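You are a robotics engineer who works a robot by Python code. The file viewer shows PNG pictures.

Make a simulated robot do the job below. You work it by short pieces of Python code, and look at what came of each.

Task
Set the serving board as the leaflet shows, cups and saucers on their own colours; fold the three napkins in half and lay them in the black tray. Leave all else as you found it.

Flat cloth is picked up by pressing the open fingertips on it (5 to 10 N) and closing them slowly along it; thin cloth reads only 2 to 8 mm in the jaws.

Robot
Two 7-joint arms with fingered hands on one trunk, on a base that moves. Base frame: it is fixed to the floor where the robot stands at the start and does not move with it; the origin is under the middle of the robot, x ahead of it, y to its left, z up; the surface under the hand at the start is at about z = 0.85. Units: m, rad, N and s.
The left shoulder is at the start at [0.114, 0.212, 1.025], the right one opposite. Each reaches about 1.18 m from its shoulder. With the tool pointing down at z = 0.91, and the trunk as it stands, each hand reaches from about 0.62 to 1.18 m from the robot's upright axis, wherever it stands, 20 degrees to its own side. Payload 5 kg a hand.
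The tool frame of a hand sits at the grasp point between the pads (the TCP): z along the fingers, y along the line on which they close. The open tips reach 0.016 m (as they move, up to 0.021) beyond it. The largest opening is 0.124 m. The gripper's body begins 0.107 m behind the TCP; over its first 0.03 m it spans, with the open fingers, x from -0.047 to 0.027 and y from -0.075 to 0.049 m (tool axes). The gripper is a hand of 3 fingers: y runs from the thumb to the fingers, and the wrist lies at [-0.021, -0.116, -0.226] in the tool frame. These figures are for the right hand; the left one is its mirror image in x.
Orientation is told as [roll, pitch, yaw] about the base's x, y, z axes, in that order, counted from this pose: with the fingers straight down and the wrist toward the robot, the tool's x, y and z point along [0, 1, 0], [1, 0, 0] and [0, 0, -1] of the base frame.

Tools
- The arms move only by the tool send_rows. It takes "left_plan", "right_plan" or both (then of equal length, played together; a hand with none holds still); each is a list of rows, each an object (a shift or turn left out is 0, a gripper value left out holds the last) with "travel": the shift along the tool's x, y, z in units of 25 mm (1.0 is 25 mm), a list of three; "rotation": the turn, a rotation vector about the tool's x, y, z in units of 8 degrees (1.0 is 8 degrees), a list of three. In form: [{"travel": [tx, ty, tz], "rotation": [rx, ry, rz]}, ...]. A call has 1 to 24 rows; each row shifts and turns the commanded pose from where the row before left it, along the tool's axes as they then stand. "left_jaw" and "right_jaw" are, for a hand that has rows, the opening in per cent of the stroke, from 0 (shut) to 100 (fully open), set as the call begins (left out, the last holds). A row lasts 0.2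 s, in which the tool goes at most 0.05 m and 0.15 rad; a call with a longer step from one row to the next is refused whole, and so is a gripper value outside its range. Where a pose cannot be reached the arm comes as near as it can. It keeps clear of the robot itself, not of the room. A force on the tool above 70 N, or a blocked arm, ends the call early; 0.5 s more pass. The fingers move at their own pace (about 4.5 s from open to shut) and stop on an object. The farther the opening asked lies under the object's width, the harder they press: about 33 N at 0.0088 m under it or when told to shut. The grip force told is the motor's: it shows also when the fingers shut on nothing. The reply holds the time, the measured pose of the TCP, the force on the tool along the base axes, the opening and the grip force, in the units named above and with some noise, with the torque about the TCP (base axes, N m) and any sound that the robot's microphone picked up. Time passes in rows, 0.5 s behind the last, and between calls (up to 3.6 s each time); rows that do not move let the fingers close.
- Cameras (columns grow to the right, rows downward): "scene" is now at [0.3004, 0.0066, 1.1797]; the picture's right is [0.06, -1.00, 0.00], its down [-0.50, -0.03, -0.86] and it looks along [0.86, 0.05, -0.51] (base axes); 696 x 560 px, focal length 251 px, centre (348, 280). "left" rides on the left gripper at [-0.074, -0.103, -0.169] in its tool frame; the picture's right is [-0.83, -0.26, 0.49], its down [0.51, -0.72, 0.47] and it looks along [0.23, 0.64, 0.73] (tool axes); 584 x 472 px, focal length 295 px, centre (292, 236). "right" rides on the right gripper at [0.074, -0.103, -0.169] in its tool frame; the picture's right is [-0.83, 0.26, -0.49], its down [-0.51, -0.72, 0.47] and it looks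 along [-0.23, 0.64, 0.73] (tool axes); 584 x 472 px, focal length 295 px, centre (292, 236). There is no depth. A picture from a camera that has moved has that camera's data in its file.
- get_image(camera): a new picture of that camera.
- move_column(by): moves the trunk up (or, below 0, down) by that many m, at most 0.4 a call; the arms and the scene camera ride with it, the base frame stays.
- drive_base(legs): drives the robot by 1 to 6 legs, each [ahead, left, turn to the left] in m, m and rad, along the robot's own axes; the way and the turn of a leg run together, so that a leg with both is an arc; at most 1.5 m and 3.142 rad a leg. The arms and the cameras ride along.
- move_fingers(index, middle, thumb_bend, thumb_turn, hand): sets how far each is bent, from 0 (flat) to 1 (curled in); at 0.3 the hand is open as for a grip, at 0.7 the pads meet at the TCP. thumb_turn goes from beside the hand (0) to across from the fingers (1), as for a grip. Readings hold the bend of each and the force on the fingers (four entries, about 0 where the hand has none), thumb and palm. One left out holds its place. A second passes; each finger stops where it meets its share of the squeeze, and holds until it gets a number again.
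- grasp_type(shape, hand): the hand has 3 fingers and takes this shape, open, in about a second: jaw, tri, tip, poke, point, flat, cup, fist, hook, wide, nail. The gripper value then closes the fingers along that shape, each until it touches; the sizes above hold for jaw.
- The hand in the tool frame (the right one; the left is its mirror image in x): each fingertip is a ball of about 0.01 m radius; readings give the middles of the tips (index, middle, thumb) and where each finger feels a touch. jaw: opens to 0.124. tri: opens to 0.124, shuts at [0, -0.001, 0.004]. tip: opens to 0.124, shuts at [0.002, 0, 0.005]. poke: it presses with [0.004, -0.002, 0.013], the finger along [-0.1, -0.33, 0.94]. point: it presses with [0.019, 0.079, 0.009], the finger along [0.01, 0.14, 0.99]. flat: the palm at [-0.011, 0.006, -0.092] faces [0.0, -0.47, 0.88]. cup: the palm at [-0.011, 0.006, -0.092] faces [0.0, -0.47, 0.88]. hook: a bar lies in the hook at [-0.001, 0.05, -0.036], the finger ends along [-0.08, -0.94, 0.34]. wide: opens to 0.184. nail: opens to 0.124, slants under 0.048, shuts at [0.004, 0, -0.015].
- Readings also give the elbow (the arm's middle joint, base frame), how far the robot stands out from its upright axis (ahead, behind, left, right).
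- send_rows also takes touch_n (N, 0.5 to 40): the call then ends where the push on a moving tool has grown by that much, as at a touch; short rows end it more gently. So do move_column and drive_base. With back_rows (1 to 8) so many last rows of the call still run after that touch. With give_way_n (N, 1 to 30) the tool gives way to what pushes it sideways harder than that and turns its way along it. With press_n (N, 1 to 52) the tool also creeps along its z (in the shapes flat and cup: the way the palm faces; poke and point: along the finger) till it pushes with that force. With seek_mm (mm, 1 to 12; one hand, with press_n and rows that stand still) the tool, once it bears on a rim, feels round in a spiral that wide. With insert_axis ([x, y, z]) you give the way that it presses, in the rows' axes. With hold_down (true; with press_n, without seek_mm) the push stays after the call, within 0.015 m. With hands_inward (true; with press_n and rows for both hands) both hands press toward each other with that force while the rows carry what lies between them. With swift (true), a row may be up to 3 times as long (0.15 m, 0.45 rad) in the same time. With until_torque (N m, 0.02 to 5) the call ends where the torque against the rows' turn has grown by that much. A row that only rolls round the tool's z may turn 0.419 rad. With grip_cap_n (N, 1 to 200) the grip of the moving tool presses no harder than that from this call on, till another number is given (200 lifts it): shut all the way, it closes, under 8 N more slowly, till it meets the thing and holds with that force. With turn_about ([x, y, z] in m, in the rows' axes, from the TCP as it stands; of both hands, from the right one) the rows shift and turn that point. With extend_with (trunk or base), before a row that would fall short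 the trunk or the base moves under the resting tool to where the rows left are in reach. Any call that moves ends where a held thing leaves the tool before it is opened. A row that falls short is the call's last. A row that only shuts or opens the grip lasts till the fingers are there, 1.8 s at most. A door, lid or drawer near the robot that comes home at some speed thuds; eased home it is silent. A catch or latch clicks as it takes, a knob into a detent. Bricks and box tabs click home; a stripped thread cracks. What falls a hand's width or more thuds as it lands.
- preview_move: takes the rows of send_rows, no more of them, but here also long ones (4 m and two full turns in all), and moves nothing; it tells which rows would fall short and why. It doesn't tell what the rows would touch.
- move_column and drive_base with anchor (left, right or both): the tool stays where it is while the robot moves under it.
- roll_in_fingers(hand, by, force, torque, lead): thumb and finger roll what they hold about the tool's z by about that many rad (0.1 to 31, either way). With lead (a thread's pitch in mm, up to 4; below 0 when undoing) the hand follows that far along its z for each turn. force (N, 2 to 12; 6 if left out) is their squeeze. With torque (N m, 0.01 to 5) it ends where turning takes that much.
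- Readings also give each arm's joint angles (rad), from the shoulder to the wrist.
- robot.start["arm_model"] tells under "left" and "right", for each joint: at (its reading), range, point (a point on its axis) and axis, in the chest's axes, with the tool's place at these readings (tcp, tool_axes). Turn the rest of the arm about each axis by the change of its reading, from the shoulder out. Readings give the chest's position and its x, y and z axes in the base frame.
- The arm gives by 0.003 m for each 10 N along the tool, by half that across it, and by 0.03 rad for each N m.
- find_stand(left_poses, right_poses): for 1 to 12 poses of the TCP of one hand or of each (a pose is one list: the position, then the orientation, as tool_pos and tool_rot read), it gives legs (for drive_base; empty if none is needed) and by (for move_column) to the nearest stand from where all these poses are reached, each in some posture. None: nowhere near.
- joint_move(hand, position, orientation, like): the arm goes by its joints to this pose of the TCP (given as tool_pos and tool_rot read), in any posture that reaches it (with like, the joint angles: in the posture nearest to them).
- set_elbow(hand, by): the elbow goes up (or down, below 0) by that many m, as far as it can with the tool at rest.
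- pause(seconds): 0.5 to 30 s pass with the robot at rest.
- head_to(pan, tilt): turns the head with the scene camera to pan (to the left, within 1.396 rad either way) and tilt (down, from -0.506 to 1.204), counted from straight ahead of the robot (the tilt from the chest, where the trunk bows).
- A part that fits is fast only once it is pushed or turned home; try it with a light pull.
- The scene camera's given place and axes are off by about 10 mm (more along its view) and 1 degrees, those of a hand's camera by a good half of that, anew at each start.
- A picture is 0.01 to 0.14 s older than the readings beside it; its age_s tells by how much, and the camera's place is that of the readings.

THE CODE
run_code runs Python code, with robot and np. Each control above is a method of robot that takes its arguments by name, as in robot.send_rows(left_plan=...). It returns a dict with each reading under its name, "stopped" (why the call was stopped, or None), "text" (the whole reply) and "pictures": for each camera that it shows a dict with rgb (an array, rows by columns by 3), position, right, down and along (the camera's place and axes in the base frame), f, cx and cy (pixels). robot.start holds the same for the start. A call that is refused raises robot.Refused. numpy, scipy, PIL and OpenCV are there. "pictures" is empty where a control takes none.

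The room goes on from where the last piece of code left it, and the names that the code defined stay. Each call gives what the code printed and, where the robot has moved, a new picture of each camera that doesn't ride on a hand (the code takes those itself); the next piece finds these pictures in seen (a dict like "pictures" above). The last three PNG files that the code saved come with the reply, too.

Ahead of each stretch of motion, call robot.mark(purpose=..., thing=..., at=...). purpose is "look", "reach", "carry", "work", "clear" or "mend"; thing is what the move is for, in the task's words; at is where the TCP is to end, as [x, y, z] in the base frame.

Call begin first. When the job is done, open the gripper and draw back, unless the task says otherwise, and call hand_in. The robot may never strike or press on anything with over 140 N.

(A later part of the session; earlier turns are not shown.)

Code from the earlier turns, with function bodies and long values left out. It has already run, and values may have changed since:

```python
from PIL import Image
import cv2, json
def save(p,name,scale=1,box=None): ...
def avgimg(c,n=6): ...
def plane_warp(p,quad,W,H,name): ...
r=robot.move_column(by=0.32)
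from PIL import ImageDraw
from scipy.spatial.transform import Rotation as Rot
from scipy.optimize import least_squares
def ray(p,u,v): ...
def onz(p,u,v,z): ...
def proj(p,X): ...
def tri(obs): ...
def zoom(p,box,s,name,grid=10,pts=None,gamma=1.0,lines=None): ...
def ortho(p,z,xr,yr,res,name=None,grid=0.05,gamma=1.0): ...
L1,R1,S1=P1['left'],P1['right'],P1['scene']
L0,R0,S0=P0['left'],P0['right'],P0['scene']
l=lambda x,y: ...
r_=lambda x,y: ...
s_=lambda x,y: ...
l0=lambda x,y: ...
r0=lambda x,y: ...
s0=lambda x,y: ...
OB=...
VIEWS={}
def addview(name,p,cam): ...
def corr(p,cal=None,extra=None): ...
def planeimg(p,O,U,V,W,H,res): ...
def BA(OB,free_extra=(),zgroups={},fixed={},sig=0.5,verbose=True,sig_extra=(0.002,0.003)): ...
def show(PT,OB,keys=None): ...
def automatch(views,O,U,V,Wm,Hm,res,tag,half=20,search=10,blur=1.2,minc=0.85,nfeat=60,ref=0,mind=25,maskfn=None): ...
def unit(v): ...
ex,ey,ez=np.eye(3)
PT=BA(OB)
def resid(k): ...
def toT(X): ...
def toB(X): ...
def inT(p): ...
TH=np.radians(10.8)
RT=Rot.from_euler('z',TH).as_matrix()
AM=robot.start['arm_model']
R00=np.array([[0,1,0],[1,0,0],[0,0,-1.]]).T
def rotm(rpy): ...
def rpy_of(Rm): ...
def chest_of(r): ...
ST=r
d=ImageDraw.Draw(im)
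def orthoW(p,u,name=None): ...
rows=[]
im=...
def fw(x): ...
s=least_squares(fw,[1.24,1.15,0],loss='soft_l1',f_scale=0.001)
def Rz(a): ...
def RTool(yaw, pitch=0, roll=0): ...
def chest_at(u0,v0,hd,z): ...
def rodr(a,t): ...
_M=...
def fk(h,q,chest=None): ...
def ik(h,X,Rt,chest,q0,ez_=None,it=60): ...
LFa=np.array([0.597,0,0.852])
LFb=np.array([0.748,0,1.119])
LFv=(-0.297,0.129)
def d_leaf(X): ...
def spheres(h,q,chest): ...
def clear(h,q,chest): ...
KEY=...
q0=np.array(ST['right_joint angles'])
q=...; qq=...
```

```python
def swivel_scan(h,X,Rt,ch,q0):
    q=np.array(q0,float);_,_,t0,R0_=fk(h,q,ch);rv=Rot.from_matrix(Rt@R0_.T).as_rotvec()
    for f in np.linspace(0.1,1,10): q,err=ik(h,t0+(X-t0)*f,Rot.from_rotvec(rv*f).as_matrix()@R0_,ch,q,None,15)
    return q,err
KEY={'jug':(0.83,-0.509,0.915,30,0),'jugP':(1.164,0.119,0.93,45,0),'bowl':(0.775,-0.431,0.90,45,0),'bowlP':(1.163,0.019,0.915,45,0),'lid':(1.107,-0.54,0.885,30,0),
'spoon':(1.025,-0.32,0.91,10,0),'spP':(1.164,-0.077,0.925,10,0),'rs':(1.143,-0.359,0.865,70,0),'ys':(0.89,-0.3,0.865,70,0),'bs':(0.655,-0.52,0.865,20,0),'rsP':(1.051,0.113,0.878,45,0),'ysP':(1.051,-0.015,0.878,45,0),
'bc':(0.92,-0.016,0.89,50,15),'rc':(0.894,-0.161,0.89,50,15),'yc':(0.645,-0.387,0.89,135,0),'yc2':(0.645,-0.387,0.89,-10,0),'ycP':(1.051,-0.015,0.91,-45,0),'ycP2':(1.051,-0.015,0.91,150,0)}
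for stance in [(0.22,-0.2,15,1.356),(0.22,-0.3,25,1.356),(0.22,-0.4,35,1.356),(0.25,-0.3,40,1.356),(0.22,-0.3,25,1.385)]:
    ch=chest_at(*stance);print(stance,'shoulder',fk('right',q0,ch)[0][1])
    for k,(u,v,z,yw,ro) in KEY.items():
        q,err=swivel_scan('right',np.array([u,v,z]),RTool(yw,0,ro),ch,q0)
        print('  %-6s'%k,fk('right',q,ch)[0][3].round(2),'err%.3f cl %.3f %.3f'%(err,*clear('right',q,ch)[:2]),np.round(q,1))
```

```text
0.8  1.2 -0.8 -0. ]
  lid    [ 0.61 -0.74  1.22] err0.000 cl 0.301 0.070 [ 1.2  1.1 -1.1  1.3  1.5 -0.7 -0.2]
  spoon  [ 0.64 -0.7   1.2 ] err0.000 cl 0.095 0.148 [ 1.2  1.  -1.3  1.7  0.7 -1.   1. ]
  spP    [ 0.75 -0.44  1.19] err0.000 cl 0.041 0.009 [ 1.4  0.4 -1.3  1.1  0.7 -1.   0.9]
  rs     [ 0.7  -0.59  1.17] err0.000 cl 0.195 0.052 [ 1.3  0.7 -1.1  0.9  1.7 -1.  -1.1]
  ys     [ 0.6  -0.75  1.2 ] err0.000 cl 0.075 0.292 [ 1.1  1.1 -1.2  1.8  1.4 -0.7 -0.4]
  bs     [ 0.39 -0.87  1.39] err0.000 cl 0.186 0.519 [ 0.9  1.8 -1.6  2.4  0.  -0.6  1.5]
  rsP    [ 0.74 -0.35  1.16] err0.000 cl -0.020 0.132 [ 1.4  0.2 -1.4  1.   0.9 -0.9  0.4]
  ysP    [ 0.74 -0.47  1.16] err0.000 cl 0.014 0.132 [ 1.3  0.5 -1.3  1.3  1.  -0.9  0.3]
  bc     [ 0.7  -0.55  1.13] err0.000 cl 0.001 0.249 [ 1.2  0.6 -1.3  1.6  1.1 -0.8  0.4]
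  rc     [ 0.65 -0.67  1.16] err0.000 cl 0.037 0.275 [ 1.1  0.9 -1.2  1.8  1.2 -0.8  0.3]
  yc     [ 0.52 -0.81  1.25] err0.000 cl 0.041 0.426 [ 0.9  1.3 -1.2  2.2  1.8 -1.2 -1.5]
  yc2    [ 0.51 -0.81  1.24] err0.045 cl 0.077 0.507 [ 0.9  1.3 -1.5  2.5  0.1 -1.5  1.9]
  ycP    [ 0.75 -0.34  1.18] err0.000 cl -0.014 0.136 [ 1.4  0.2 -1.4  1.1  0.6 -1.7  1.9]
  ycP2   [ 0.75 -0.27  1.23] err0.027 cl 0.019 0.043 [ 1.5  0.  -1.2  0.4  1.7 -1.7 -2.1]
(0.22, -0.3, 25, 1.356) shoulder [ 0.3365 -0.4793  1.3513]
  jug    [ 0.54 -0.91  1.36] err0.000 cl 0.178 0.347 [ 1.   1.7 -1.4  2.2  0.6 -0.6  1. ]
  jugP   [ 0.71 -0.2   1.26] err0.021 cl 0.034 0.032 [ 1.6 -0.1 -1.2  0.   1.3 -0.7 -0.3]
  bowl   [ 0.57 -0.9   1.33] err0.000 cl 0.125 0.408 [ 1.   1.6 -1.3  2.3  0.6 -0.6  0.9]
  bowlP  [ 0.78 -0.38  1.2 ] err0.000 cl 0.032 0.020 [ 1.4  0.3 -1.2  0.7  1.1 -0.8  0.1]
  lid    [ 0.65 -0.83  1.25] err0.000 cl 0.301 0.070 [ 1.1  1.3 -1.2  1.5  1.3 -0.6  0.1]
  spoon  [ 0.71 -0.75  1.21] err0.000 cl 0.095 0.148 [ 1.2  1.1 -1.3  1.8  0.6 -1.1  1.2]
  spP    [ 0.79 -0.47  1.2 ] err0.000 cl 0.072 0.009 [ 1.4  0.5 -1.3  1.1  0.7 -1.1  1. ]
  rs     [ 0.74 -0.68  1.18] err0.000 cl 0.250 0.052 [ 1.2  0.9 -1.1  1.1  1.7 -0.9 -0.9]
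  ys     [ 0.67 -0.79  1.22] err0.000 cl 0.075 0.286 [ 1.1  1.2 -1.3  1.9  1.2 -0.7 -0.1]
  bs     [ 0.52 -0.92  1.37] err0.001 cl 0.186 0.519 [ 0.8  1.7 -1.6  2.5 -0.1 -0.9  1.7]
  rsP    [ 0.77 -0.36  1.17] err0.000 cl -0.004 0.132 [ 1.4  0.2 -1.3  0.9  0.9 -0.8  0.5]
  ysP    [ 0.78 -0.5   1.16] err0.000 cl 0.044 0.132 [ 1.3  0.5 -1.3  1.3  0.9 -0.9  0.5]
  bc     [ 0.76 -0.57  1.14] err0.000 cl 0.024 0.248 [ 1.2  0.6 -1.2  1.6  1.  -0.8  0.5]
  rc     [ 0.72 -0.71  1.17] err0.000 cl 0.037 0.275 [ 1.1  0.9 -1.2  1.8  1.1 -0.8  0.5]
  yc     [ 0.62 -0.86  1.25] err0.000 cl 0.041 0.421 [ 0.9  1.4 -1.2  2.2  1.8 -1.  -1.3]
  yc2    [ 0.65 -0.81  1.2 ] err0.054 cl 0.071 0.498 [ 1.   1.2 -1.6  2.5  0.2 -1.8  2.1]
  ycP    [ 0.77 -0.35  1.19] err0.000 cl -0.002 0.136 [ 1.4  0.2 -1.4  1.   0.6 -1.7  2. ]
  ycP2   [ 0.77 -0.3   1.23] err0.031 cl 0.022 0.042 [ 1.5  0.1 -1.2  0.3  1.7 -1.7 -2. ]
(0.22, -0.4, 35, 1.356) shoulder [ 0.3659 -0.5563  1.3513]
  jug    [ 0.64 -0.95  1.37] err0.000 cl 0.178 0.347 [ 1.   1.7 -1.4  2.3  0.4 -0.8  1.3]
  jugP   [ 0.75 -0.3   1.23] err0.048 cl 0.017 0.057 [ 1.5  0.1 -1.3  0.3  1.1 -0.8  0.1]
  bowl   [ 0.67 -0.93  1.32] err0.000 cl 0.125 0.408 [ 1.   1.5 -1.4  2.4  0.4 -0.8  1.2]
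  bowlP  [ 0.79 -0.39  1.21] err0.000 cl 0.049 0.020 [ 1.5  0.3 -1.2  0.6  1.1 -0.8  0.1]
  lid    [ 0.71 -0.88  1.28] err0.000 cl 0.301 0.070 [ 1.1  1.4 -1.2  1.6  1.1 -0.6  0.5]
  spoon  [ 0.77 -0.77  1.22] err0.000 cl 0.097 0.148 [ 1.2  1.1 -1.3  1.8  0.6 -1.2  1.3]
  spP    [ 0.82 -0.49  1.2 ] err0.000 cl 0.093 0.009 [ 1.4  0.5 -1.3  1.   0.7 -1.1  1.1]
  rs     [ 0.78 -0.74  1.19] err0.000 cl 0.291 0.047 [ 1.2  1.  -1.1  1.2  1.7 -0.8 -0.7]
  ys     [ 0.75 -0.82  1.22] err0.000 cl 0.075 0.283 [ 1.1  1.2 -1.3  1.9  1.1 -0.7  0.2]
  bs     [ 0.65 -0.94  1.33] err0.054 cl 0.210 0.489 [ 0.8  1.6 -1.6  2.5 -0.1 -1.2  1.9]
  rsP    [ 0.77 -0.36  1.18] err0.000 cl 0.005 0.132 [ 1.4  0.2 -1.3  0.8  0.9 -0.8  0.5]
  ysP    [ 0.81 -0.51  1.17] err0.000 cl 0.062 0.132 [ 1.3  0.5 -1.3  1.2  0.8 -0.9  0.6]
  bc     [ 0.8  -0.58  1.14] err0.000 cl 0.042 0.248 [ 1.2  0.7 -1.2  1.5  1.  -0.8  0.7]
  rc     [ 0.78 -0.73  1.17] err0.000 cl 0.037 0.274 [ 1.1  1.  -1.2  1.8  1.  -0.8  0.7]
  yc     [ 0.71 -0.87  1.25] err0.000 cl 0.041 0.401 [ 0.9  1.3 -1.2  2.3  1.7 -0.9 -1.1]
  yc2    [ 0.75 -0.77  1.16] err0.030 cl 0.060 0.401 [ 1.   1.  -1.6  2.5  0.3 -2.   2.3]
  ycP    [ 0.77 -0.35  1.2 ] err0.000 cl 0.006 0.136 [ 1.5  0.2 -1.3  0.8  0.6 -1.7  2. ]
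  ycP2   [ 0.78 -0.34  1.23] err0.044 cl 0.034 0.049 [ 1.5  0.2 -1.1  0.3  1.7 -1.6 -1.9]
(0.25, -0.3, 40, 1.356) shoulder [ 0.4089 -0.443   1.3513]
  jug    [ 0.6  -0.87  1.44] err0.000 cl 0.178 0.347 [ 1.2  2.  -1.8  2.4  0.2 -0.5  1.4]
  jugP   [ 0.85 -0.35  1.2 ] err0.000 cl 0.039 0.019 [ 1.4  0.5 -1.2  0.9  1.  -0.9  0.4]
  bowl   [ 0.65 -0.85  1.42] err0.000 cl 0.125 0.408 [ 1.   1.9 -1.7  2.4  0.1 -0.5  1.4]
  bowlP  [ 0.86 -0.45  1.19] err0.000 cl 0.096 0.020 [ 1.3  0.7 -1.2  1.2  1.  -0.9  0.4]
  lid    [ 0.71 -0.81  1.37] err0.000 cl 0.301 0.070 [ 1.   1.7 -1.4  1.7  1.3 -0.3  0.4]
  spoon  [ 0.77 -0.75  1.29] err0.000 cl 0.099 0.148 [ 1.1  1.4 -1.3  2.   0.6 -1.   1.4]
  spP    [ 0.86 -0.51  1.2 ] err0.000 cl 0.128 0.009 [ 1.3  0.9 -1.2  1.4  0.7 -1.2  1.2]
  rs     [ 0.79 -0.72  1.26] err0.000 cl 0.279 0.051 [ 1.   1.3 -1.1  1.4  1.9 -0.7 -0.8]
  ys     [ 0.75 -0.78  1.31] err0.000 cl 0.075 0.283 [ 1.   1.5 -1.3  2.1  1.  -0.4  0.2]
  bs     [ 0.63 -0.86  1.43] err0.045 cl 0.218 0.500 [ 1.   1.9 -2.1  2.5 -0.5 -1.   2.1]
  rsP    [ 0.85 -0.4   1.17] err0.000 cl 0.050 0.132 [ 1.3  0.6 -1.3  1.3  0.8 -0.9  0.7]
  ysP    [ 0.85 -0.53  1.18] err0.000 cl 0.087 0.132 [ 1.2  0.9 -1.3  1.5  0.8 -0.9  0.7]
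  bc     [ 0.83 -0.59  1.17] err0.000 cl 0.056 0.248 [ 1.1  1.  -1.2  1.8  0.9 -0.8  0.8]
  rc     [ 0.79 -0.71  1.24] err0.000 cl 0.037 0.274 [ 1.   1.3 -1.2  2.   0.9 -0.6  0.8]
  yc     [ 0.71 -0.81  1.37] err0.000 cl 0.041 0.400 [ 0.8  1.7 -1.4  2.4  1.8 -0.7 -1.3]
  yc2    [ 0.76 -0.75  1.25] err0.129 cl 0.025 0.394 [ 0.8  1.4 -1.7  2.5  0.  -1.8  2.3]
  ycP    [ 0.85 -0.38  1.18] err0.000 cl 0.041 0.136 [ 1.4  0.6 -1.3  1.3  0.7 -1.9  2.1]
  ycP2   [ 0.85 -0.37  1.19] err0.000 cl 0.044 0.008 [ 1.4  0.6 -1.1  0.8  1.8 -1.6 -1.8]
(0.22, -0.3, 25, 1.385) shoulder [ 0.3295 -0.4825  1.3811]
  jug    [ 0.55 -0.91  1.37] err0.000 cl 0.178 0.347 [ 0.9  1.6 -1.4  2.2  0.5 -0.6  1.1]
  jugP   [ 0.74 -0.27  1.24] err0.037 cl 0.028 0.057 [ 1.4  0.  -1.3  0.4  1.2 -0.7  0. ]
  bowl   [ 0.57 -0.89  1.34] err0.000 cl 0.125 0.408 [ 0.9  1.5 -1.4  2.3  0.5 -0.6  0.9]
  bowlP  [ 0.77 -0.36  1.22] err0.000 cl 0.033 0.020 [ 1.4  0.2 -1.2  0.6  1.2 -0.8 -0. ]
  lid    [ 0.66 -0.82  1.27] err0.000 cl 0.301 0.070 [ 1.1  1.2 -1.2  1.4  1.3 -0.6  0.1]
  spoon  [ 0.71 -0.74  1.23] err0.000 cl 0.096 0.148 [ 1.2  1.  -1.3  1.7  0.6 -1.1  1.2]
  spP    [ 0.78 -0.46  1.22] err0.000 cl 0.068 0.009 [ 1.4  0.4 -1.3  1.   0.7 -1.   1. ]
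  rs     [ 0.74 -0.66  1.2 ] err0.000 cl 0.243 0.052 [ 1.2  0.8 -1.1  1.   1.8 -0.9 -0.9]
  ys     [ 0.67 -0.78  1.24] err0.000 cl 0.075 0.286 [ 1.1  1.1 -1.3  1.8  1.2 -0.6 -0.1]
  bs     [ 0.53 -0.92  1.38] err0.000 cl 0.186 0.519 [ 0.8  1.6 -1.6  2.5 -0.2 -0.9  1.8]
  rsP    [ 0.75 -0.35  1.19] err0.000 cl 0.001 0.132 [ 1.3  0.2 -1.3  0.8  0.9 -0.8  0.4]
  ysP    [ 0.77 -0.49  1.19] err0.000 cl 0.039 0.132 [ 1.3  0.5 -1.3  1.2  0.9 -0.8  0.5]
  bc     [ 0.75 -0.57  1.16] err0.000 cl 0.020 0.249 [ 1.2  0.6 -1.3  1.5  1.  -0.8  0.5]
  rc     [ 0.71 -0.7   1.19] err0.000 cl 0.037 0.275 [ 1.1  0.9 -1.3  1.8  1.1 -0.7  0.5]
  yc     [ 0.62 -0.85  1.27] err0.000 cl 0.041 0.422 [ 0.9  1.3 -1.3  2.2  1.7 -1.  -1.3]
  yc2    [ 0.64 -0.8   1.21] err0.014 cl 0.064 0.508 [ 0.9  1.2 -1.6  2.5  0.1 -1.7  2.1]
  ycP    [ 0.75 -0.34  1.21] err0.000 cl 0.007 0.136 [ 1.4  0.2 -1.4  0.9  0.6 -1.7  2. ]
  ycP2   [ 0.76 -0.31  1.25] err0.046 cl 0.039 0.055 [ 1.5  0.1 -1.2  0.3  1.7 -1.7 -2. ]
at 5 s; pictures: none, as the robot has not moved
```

```python
def leg_to(u,v,hd):
    x,y,h=ST['robot x, y, heading']; T=toB([u,v,0])[:2]-[x,y]; th=np.radians(hd)+TH-h
    d=Rz(-h)[:2,:2]@T
    if abs(th)>1e-4:
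        V=np.array([[np.sin(th),-(1-np.cos(th))],[1-np.cos(th),np.sin(th)]])/th; d=np.linalg.solve(V,d)
    return [float(d[0]),float(d[1]),float(th)]
def chestT(r=None):
    cp,Rc=chest_of(r or ST); return toT(cp),RT.T@Rc
def poseT(h,r=None):
    r=r or ST; return toT(r[h+'_tool_pos']),RT.T@rotm(r[h+'_tool_rot'])
def ypr(Rt):
    a=Rot.from_matrix(Rt@R00.T).as_euler('xyz',degrees=True); return np.round([a[2],a[1],a[0]],1)
def rep(r,hs=('right',)):
    global ST; ST=r
    print('t',r['t'],'stopped',r['stopped'])
    extra=[x for x in r['text'].split('\n') if not x.startswith(('left_','right_','t:','trunk travel','robot x','stands out','chest ','head pan'))]
    if extra: print('  ',extra)
    for h in hs:
        X,Rt=poseT(h);q=r[h+'_joint angles']
        print(' ',h,X,'ypr',ypr(Rt),'F',toT(r[h+'_force']).round(1),'gap',r[h+'_finger_gap'],'gf',r[h+'_finger_force'],r[h+'_finger forces'],'elbow',toT(r[h+'_elbow']).round(2),'clear',np.round(clear(h,q,chestT()),3),'q',np.round(q,2))
    return r
lg=leg_to(0.26,-0.28,33);print(lg)
robot.mark(purpose="reach",thing="milk jug and the other parts of the coffee set",at=toB([0.82,-0.05,1.37]).tolist())
rep(robot.drive_base(legs=[lg]),('left','right'))
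print(ST['robot x, y, heading'],toT(ST['robot x, y, heading'][:2]+[0]),ST['stands out'])
rep(robot.head_to(pan=-0.55,tilt=0.8),())
```

```text
[0.20697334670877074, -0.332726697403436, 0.7594542123735164]
t 8.3 stopped None
  left [0.5623 0.4027 1.3331] ypr [32.4 -0.3 -0.2] F [-0.1 -0.1 -0.1] gap 0.1239 gf 0.1 [0.0, 0.0, 0.1, 0.0, 0.1, 0.0] elbow [0.12 0.38 1.27] clear [0.416 0.619 0.328] q [ 1.28  1.12 -0.41  1.98  1.2  -1.75  0.56]
  right [ 0.8199 -0.054   1.3739] ypr [32.  -0.2  0. ] F [-0.2 -0.2  0.1] gap 0.1238 gf 0.0 [0.1, 0.1, 0.0, 0.1, 0.1, 0.1] elbow [ 0.87 -0.5   1.38] clear [0.224 0.279 0.419] q [ 1.84  0.74 -1.01  2.11  1.24 -1.89  1.2 ]
[0.3079, -0.2298, 0.756] [ 0.2594 -0.2834  0.    ] [0.72, 0.26, 0.73, 0.6]
t 9.7 stopped None
at 10 s; pictures: scene
```

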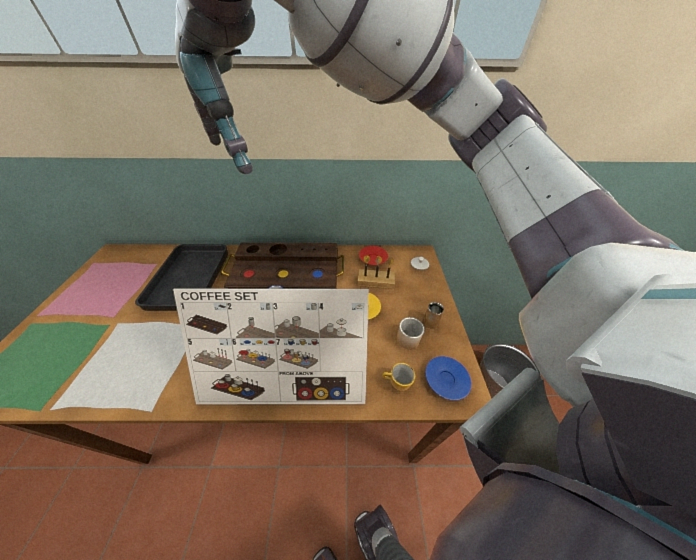

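```python
def snap(c,name,n=4):
    p=avgimg(c,n); addview(name,p,c); return p
S2=snap('scene','S2');R2=snap('right','R2');L2=snap('left','L2')
for p in (S2,R2,L2):
    q=inT(p);print(p['name'],q['position'],q['along'])
named=[k for k in PT if not k.startswith('_')]
zoom(S2,(210,230,490,410),5,'s.png',20,pts=proj(corr(S2),[PT[k] for k in named]),gamma=0.8)
zoom(R2,(0,0,584,472),2,'r.png',50,pts=proj(corr(R2),[PT[k] for k in named]),gamma=0.8)
zoom(L2,(0,0,584,472),2,'l.png',50,pts=proj(corr(L2),[PT[k] for k in named]),gamma=0.8)
```

```text
S2 [ 0.3859 -0.2378  1.5225] [ 0.694  -0.0104 -0.7199]
R2 [ 0.7003 -0.0437  1.533 ] [ 0.662   0.1587 -0.7325]
L2 [0.5113 0.2811 1.511 ] [ 0.4148  0.5371 -0.7345]
at 10 s; pictures: s.png, r.png, l.png
```

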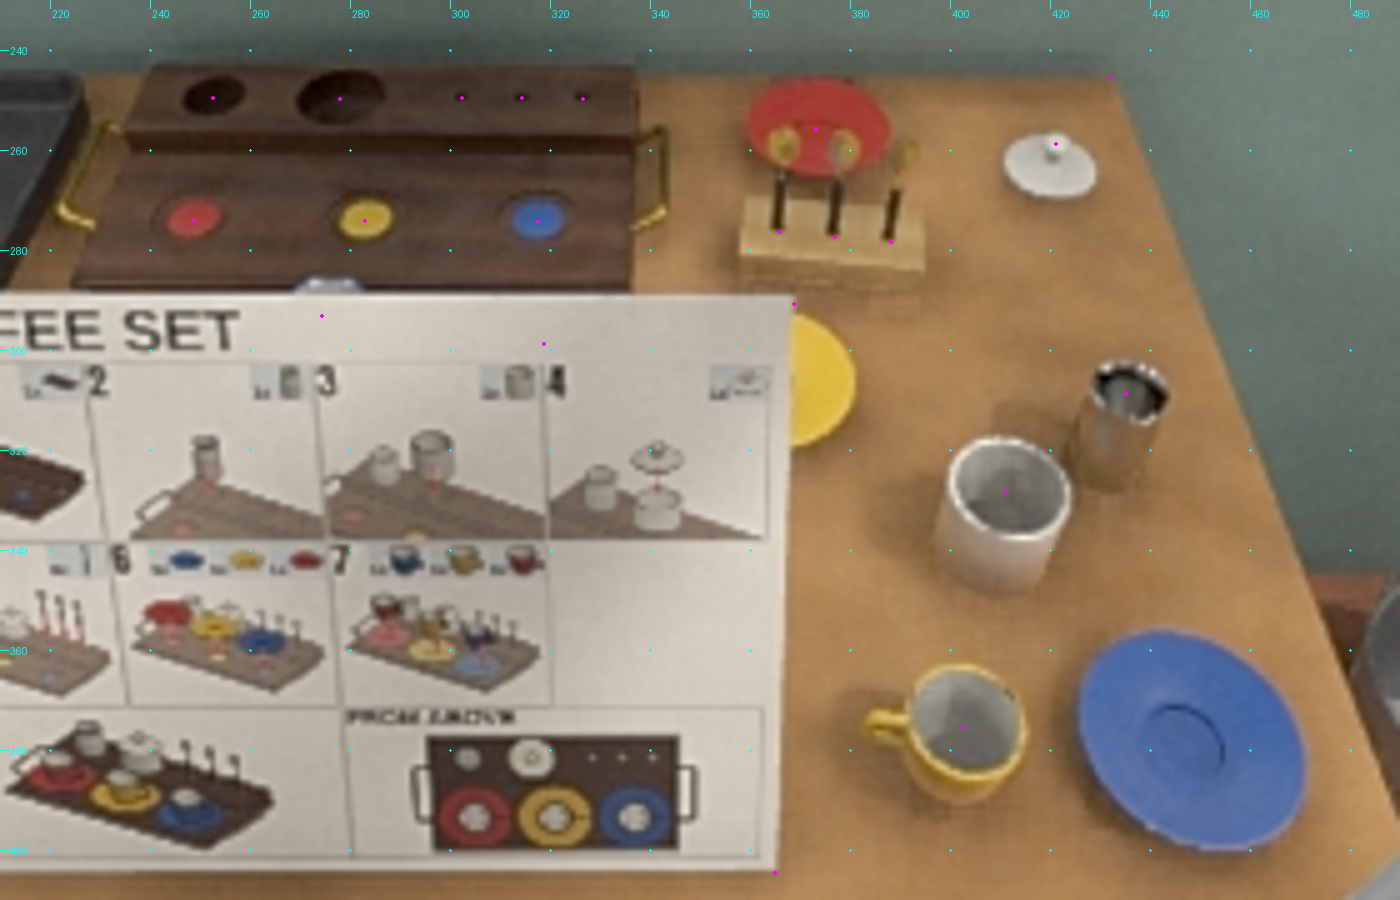

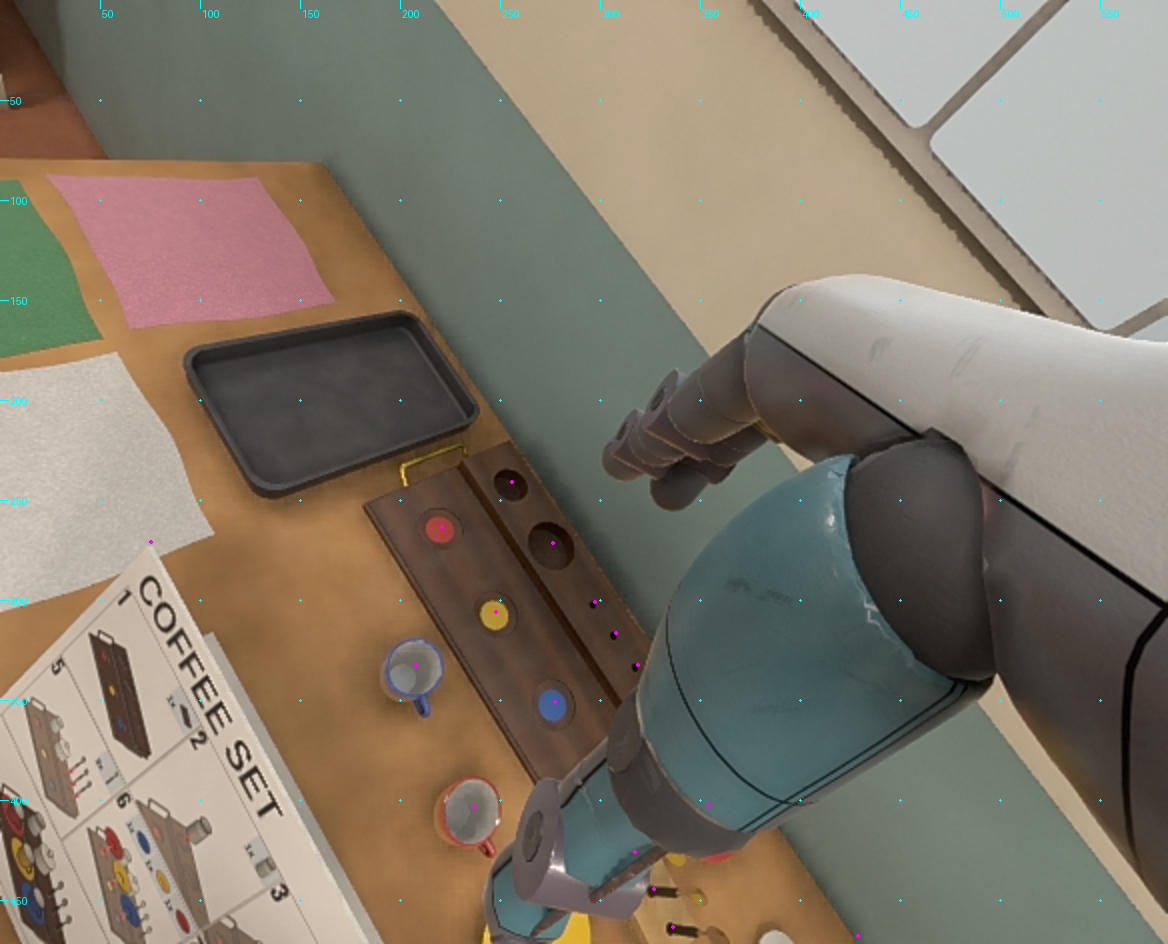

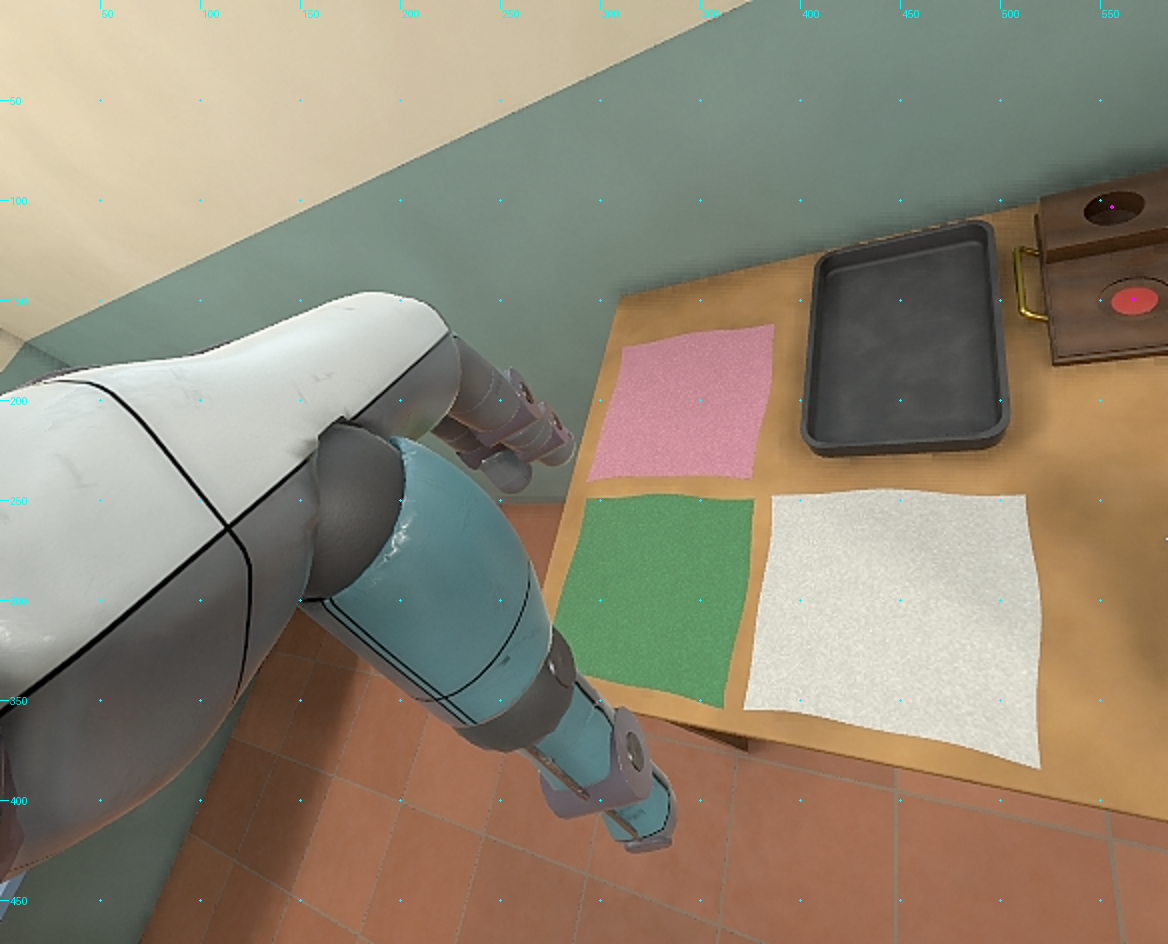

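```python
from scipy.ndimage import map_coordinates
def sample(p,uv):
    return np.stack([map_coordinates(p['rgb'][...,c].astype(float),[uv[...,1]-.5,uv[...,0]-.5],order=1,mode='nearest') for c in range(3)],-1)
def circ(C,r,n=72,a=None,nrm=None):
    a=np.linspace(0,2*np.pi,n,endpoint=False) if a is None else a
    P_=np.stack([np.cos(a),np.sin(a),0*a],1)*r
    if nrm is not None:
        nrm=unit(nrm);ax=np.cross([0,0,1],nrm);s=np.linalg.norm(ax)
        if s>1e-9: P_=Rot.from_rotvec(ax/s*np.arcsin(s)).apply(P_)
    return np.asarray(C)+P_
def edges(q,C,r,w=3,n=72,feat=None,sign=0,arcs=None,ming=3,nrm=None):
    a=np.linspace(0,2*np.pi,n,endpoint=False)
    if arcs is not None:
        keep=np.zeros(n,bool)
        for a0,a1 in arcs: keep|=((np.degrees(a)-a0)%360)<=(a1-a0)
        a=a[keep]
    uv=proj(q,circ(C,r,a=a,nrm=nrm));t=proj(q,circ(C,r,a=a+.01,nrm=nrm))-uv;N=np.stack([t[:,1],-t[:,0]],1);N/=np.linalg.norm(N,axis=1)[:,None]
    N*=np.sign(np.sum(N*(uv-proj(q,C)),1))[:,None]
    s=np.arange(-w-.5,w+.51,.25);V=sample(q,uv[:,None]+N[:,None]*s[None,:,None])
    if feat is None: G=np.linalg.norm(V[:,4:]-V[:,:-4],axis=-1)
    else:
        F=feat(V);G=F[:,4:]-F[:,:-4];G=abs(G) if sign==0 else G*sign
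    ss=s[2:-2];out=[]
    H,W=q['rgb'].shape[:2]
    for i in range(len(a)):
        j=G[i].argmax()
        if G[i,j]<ming or j in(0,len(ss)-1) or not(2<uv[i,0]<W-2 and 2<uv[i,1]<H-2):continue
        lo,hi=max(0,j-3),min(len(ss),j+4);ww=np.clip(G[i,lo:hi]-0.6*G[i,j],0,None)
        out.append(uv[i]+N[i]*(ww@ss[lo:hi]/ww.sum()))
    return np.array(out).reshape(-1,2)
def cres(q,E,C,r,nrm=None):
    nrm=np.array([0,0,1.]) if nrm is None else unit(nrm)
    d=q['along']+np.outer((E[:,0]-q['cx'])/q['f'],q['right'])+np.outer((E[:,1]-q['cy'])/q['f'],q['down'])
    X=q['position']+d*(((C-q['position'])@nrm)/(d@nrm))[:,None]
    rad=X-C;L=np.linalg.norm(rad,axis=1)[:,None];rad/=L
    a=proj(q,C+rad*r);t=proj(q,C+rad*r+np.cross(nrm,rad)*1e-4)-a;N=np.stack([t[:,1],-t[:,0]],1);N/=np.linalg.norm(N,axis=1)[:,None]
    return np.sum((E-a)*N,1)
def fitc(ps,C,r,fixz=False,fixr=False,ws=(3,2,1.5),feat=None,sign=0,arcs=None,ming=3,verbose=True,tag=''):
    qs=[inT(p) if 'isT' not in p else p for p in ps];x=np.r_[C,r].astype(float);free=[0,1]+([] if fixz else [2])+([] if fixr else [3])
    for w in ws:
        Es=[edges(q,x[:3],x[3],w,feat=feat,sign=sign,arcs=(arcs.get(q['name']) if isinstance(arcs,dict) else arcs),ming=ming) for q in qs]
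        def f(y):
            z=x.copy();z[free]=y
            return np.concatenate([cres(q,E,z[:3],z[3]) for q,E in zip(qs,Es) if len(E)])
        s=least_squares(f,x[free],loss='cauchy',f_scale=0.35,x_scale=0.001);x[free]=s.x
    if verbose: print(tag,'circle',x,'n',[len(E) for E in Es],'med res',np.round([np.median(abs(cres(q,E,x[:3],x[3]))) if len(E) else -1 for q,E in zip(qs,Es)],2))
    fitc.E=Es
    return x
def cobs(p,C,r,**kw):
    x=fitc([p],C,r,fixz=True,verbose=False,**kw); return (p,*proj(inT(p),x[:3]))
def addobs(k,o): OB[k]=[a for a in OB.get(k,[]) if a[0]['name']!=o[0]['name']]+[o]
for k,rad,vs in [('red',.018,[L0,L1,R1,S2,R2,L2]),('yel',.018,[L0,L1,R1,S2,R2]),('blu',.018,[L1,R1,S2,R2]),('jugwell',.0245,[L0,L1,R1,S1,S2,R2,L2]),('bowlwell',.0345,[L0,L1,R1,S1,S2,R2])]:
    for p in vs: addobs(k,cobs(p,toT(PT[k]),rad))
def blob(p,uv,rad=3.5):
    g=p['rgb'].astype(float).sum(-1);u,v=uv
    for _ in range(4):
        Y,X=np.mgrid[int(v)-6:int(v)+7,int(u)-6:int(u)+7];G=g[Y,X];m=np.hypot(X+.5-u,Y+.5-v)<=rad
        bg=np.median(G);w=np.clip(bg-G-0.25*(bg-G[m].min()),0,None)*m;u,v=(w*(X+.5)).sum()/w.sum(),(w*(Y+.5)).sum()/w.sum()
    return (p,u,v)
for k in ['h1','h2','h3']:
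    for p in [L1,R1,S2,R2]: addobs(k,blob(p,proj(corr(p),PT[k])))
s2=lambda x,y:(S2,210+x/5,230+y/5)
for k,o in {'leafTR':s2(795,295),'leafBR':s2(777,870),'tabFR':s2(1116,76),'lidknob':s2(1057,142),'bowltop':s2(1008,489),'jugtop':s2(1130,392),'ycup':s2(966,724),'leafTL':(R2,150/2,545/2),'bcup':(R2,414/2,666/2),'rcup':(R2,472/2,810/2)}.items(): addobs(k,o)
U=unit(PT['leafBR']-PT['leafBL']+PT['leafTR']-PT['leafTL']); V=PT['leafBL']-PT['leafTL']+PT['leafBR']-PT['leafTR']; V=unit(V-U*(V@U))
for k in list(OB):
    if k.startswith(('_lf','_tb')): del OB[k]
OB.update(automatch([S0,R0,R1,S1,L1,L0,S2,R2],PT['leafTL'],U,V,0.42,0.305,0.0007,'lf',half=22,search=12,blur=2.5,minc=0.9,mind=45))
A2=automatch([L2,S1,S0,L1,L0,S2,R2],np.array([1.2,1.05,0.853]),-ey,-ex,0.8,0.85,0.001,'tb',half=16,search=8,blur=2,minc=0.95);OB.update(A2)
PT=BA(OB,sig=0.3)
for k in PT:
    if not k.startswith('_lf'): print(k,toT(PT[k]),len(OB[k]),round(resid(k),2))
```

```text
cost 192.15391940461583 n 493
left [ 0.0003 -0.0011 -0.0061 -0.0094  0.0001  0.    ]
right [-0.0007 -0.0014  0.0168  0.0122 -0.0156  0.0031]
scene [-0.0034  0.0073 -0.0214 -0.0061  0.0198  0.0087]
red [1.0532 0.1227 0.8587] 6 0.4
yel [ 1.0532 -0.0053  0.8587] 5 0.44
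blu [ 1.053  -0.1332  0.8598] 4 0.45
jugwell [1.165  0.13   0.8844] 7 0.5
bowlwell [1.1652 0.0298 0.8843] 6 0.56
h1 [ 1.1662 -0.0652  0.8847] 6 0.52
h2 [ 1.1665 -0.1131  0.8843] 6 0.7
h3 [ 1.1667 -0.1616  0.8847] 5 0.75
leafTL [0.7502 0.1313 1.1127] 4 0.19
leafTR [ 0.7508 -0.2899  1.1118] 4 0.72
leafBR [ 0.6005 -0.2895  0.851 ] 5 0.33
leafBL [0.5983 0.1303 0.8529] 4 0.3
tabFR [ 1.2488 -0.6155  0.843 ] 3 0.71
spoon1 [ 1.0314 -0.3122  0.8725] 2 0.1
spoon2 [ 1.0257 -0.3516  0.8735] 2 0.03
spoon3 [ 1.0214 -0.3918  0.873 ] 2 0.1
lidknob [ 1.1171 -0.5292  0.883 ] 3 0.2
redsauc [ 1.1491 -0.3469  0.8702] 2 0.16
bowltop [ 0.7845 -0.4266  0.9129] 3 0.21
jugtop [ 0.8431 -0.5059  0.9273] 3 0.42
ycup [ 0.6528 -0.3839  0.9032] 3 0.3
bcup [ 0.9209 -0.0078  0.9053] 3 0.41
rcup [ 0.8977 -0.1531  0.9058] 3 0.47
_tb0 [0.5917 0.4771 0.849 ] 3 0.46
_tb1 [0.5903 0.2401 0.848 ] 6 0.36
_tb2 [0.8292 0.2344 0.8489] 6 0.22
_tb4 [0.8311 0.4705 0.8499] 5 0.27
_tb7 [0.8281 0.5042 0.8487] 4 0.19
_tb9 [0.9932 0.1902 0.8514] 3 0.34
_tb12 [0.5911 0.5112 0.8468] 3 0.09
_tb20 [0.8258 0.7357 0.8579] 2 0.13
_tb22 [1.2279 0.2901 0.8548] 2 0.16
_tb26 [1.1211 0.1886 0.8592] 3 1.02
_tb27 [0.8968 0.2481 0.8677] 2 0.08
_tb29 [1.1062 0.5034 0.8503] 4 0.3
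_tb31 [1.1718 0.2519 0.8679] 2 0.42
_tb34 [0.8666 0.512  0.8489] 4 0.36
_tb35 [1.1107 0.7405 0.8511] 4 0.12
_tb37 [1.0444 0.1339 0.8585] 4 0.27
_tb38 [1.1787 0.4229 0.8598] 3 0.7
_tb40 [1.0273 0.7372 0.8504] 2 0.0
_tb41 [0.8711 0.7486 0.8506] 6 0.34
_tb42 [1.1961 0.1393 0.8731] 2 0.03
_tb43 [1.1622 0.1498 0.8819] 2 0.03
_tb48 [1.1654 0.1117 0.8723] 2 0.03
_tb54 [0.8771 0.7016 0.8545] 2 0.11
_tb58 [0.8575 0.4397 0.7941] 2 2.14
at 10 s; pictures: none, as the robot has not moved
```

```python
def tipsB(h,r=None):
    r=r or ST; return np.array(r[h+'_tool_pos'])+np.array(r[h+'_fingertips'])@rotm(r[h+'_tool_rot']).T
def ball(q,X,rad=0.01):
    d=unit(X-q['position']);a=unit(np.cross(d,[0.3,0.5,0.1]));b=np.cross(d,a);t=np.linspace(0,2*np.pi,40)
    return proj(q,X+rad*(np.outer(np.cos(t),a)+np.outer(np.sin(t),b)))
q=corr(R2);q0_=corr(R2,np.zeros(6))
zoom(R2,(220,150,420,472),4,'r.png',20,lines=[ball(q,X) for X in tipsB('right')],pts=np.concatenate([ball(q0_,X)[::3] for X in tipsB('right')]),gamma=0.7)
q=corr(L2);q0_=corr(L2,np.zeros(6))
zoom(L2,(164,150,364,472),4,'l.png',20,lines=[ball(q,X) for X in tipsB('left')],pts=np.concatenate([ball(q0_,X)[::3] for X in tipsB('left')]),gamma=0.7)
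q=corr(S2);q0_=corr(S2,np.zeros(6))
zoom(S2,(170,40,290,190),8,'s.png',20,lines=[ball(q,X) for X in tipsB('right')],pts=np.concatenate([ball(q0_,X)[::3] for X in tipsB('right')]),gamma=0.7)
```

```text
at 10 s; pictures: r.png, l.png, s.png
```

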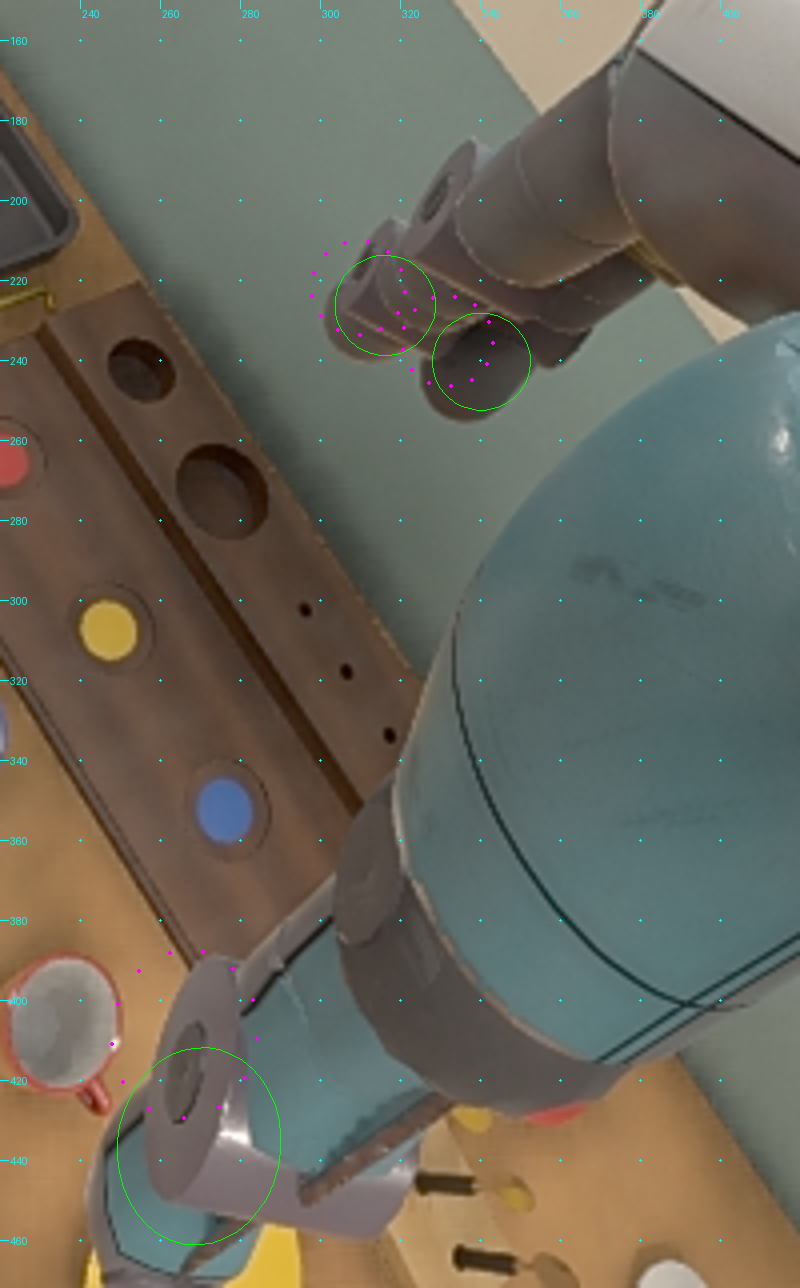

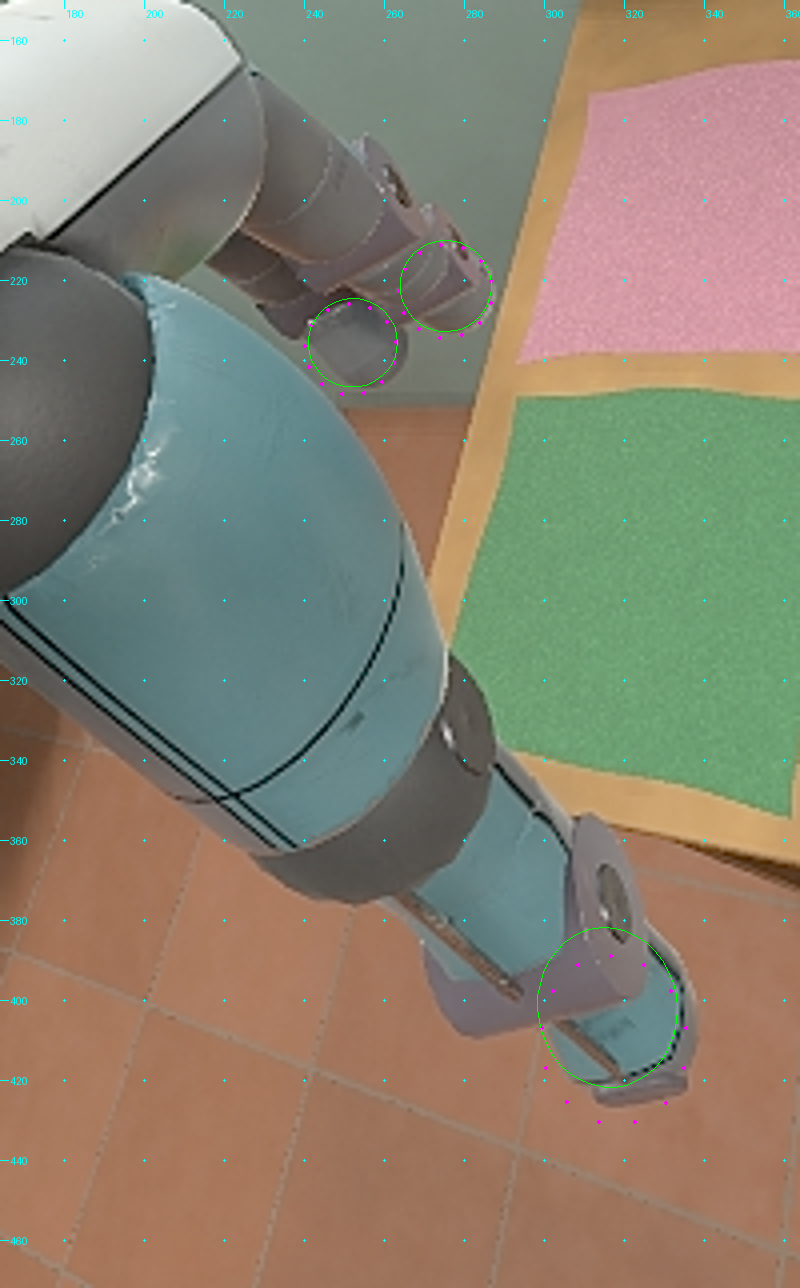

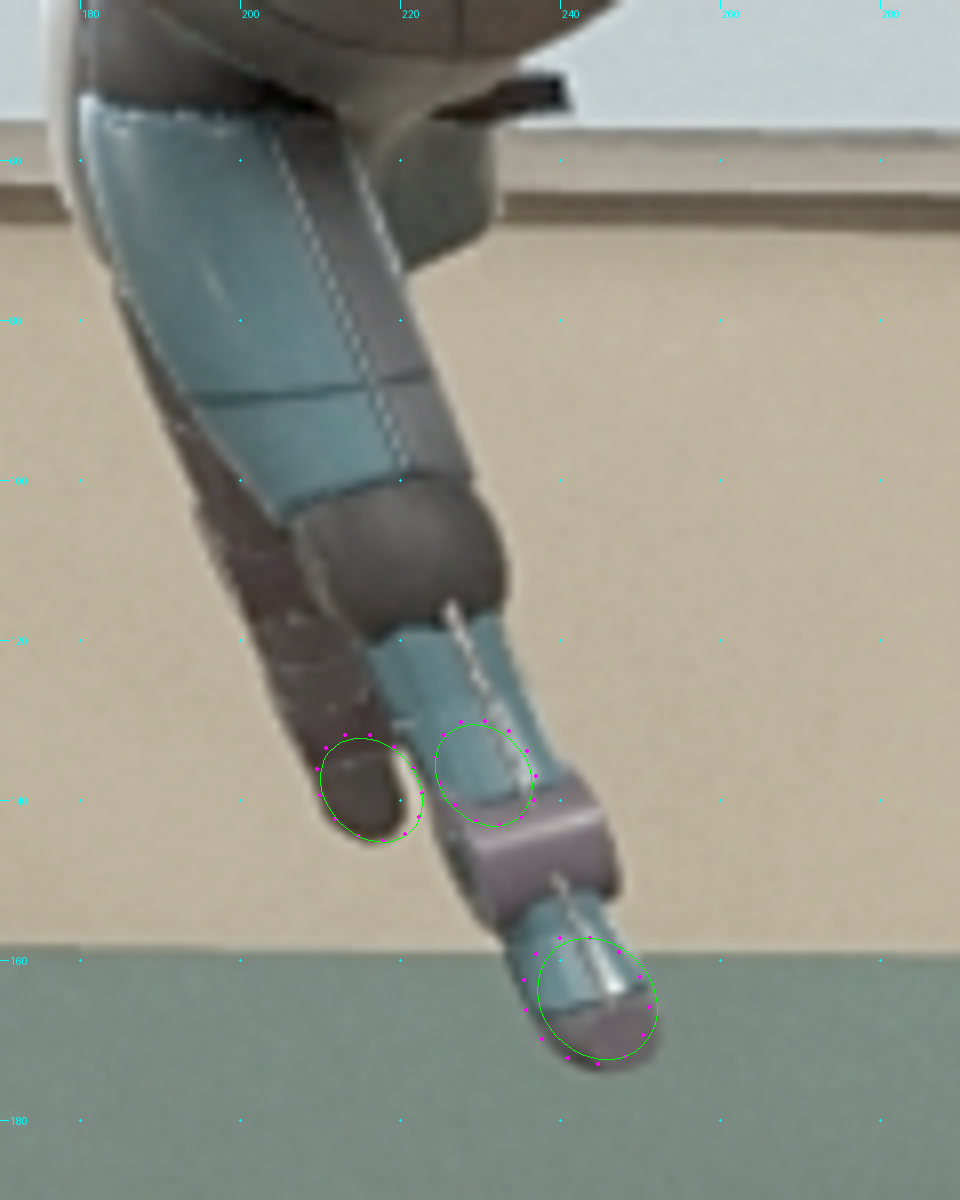

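```python
def toolview(p,h,r,name):
    X=np.array(r[h+'_tool_pos']);Rt=rotm(r[h+'_tool_rot'])
    q=dict(p);q['position']=(p['position']-X)@Rt
    for k in['right','down','along']:q[k]=p[k]@Rt
    q.pop('extra',None);addview(name,q,h);return q
RTv=toolview(R2,'right',ST,'RTv');LTv=toolview(L2,'left',ST,'LTv')
print(RTv['position'],RTv['right'],RTv['down'],RTv['along'])
FIX={}
for v,h,uvs in [(RTv,'right',[(313.7,227.3),(337.7,242.7),(266,443)]),(LTv,'left',[(275.3,221.5),(254,235.5),(317.5,403.5)])]:
    for i,uv in enumerate(uvs):
        k='_tip%s%d'%(h,i);OB[k]=[(v,*uv)];FIX[k]=(np.array(ST[h+'_fingertips'][i])+[0,0,0.0008],0.001)
for k in ['_tb58','_tb26','_tb38','_tb48','_tb42','_tb43','_tb31','_tb27','_tb22','_tb20','_tb54']: OB.pop(k,None)
import inspect
_onz=onz
def onz(p,u,v,z):
    o,d=ray(p,u,v)
    if p.get('name') in('RTv','LTv'): z=0.004
    return o+d*(z-o[2])/d[2]
FE=['L0','R0','L1','R1','L2','R2']
for n in FE: VIEWS[n]['sig_extra']=(0.002,0.002)
ZG={'cloth':['_tb0','_tb1','_tb2','_tb4','_tb7','_tb12','_tb29','_tb34','_tb35','_tb41'],'dots':['red','yel','blu'],'block':['jugwell','bowlwell','h1','h2','h3']}
PT=BA(OB,FE,ZG,FIX,sig=0.3)
show(PT,OB,[])if 0 else None
for k in PT:
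    if not k.startswith('_'): print(k,toT(PT[k]),len(OB[k]),round(resid(k),2))
for k in FIX: print(k,PT[k]-FIX[k][0])
bowl=fitc([R1,S1,S2],toT(PT['bowltop']),0.031,tag='bowl')
jug=fitc([R1,S1,S2],toT(PT['jugtop']),0.02,tag='jug')
for k,rad in [('jugwell',.0245),('bowlwell',.0345)]: fitc([L0,L1,R1,S2,R2],toT(PT[k]),rad,tag=k)
bs=fitc([S0,S1,S2],[0.66,-0.515,0.868],0.057,ws=(4,3,2),tag='blue saucer')
rs=fitc([L1,R1,S1,S2],toT(PT['redsauc']),0.057,tag='red saucer')
```

```text
[ 0.0739 -0.1041 -0.1679] [-0.8295  0.2618 -0.4933] [-0.5074 -0.722   0.4703] [-0.2331  0.6405  0.7318]
cost 108.23953462592708 n 505
left [-0.0001 -0.0009 -0.0051 -0.0086  0.0003 -0.0013]
right [-0.0002 -0.0035  0.0165  0.0105 -0.0121  0.0007]
scene [-0.0033  0.0059 -0.0206 -0.006   0.0199  0.0081]
L0 [ 0.0005 -0.0006  0.0013 -0.0004  0.0003  0.0002]
R0 [ 0.0005  0.0004 -0.0006  0.0002  0.0007 -0.0003]
L1 [ 0.0006 -0.0007  0.0002  0.0003  0.      0.    ]
R1 [ 0.0006  0.0014 -0.0004  0.001   0.0005  0.0008]
L2 [-0.     -0.0013  0.001   0.0001 -0.0002 -0.0002]
R2 [-0.0011 -0.0003  0.0003  0.001  -0.0008  0.0007]
cloth 0.8491425092410664
dots 0.8594804235681697
block 0.8852963121789357
red [1.0548 0.122  0.8594] 6 0.06
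yel [ 1.055  -0.006   0.8595] 5 0.1
blu [ 1.0556 -0.1341  0.8595] 4 0.12
jugwell [1.1667 0.1294 0.8852] 7 0.14
bowlwell [1.1668 0.0293 0.8852] 6 0.16
h1 [ 1.1682 -0.0659  0.8854] 6 0.2
h2 [ 1.1681 -0.1136  0.8854] 6 0.22
h3 [ 1.1687 -0.1621  0.8852] 5 0.28
leafTL [0.7513 0.1311 1.1136] 4 0.12
leafTR [ 0.7526 -0.2898  1.1129] 4 0.6
leafBR [ 0.6019 -0.2902  0.8522] 5 0.24
leafBL [0.5997 0.1296 0.8538] 4 0.27
tabFR [ 1.2504 -0.6156  0.8444] 3 0.63
spoon1 [ 1.0332 -0.3128  0.873 ] 2 0.12
spoon2 [ 1.0277 -0.3523  0.874 ] 2 0.03
spoon3 [ 1.0234 -0.3926  0.8735] 2 0.09
lidknob [ 1.1188 -0.5295  0.884 ] 3 0.15
redsauc [ 1.151  -0.3476  0.8708] 2 0.13
bowltop [ 0.786  -0.427   0.9143] 3 0.28
jugtop [ 0.8448 -0.5064  0.9286] 3 0.42
ycup [ 0.6543 -0.3844  0.9046] 3 0.33
bcup [ 0.923  -0.0086  0.9051] 3 0.53
rcup [ 0.9001 -0.1542  0.9056] 3 0.28
_tipright0 [ 0.0008  0.0008 -0.0005]
_tipright1 [ 0.0002  0.0001 -0.    ]
_tipright2 [-0.0003 -0.0018  0.    ]
_tipleft0 [ 0.0005  0.0005 -0.0007]
_tipleft1 [-0.0009  0.0002  0.0002]
_tipleft2 [-0.     -0.0005  0.0001]
bowl circle [ 0.7871 -0.428   0.9165  0.0329] n [72, 70, 72] med res [0.25 0.32 0.31]
jug circle [ 0.8469 -0.5095  0.9234  0.0197] n [68, 72, 72] med res [0.44 0.4  0.25]
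jugwell circle [1.1669 0.1293 0.885  0.0248] n [72, 72, 72, 72, 72] med res [0.1  0.11 0.09 0.16 0.08]
bowlwell circle [1.167  0.0293 0.885  0.0349] n [72, 72, 72, 72, 72] med res [0.1  0.11 0.09 0.11 0.1 ]
blue saucer circle [ 0.6637 -0.5103  0.8679  0.0581] n [72, 72, 72] med res [0.1  0.13 0.14]
red saucer circle [ 1.1558 -0.3493  0.8688  0.058 ] n [72, 71, 61, 71] med res [0.14 0.2  0.27 0.17]
at 10 s; pictures: none, as the robot has not moved
```

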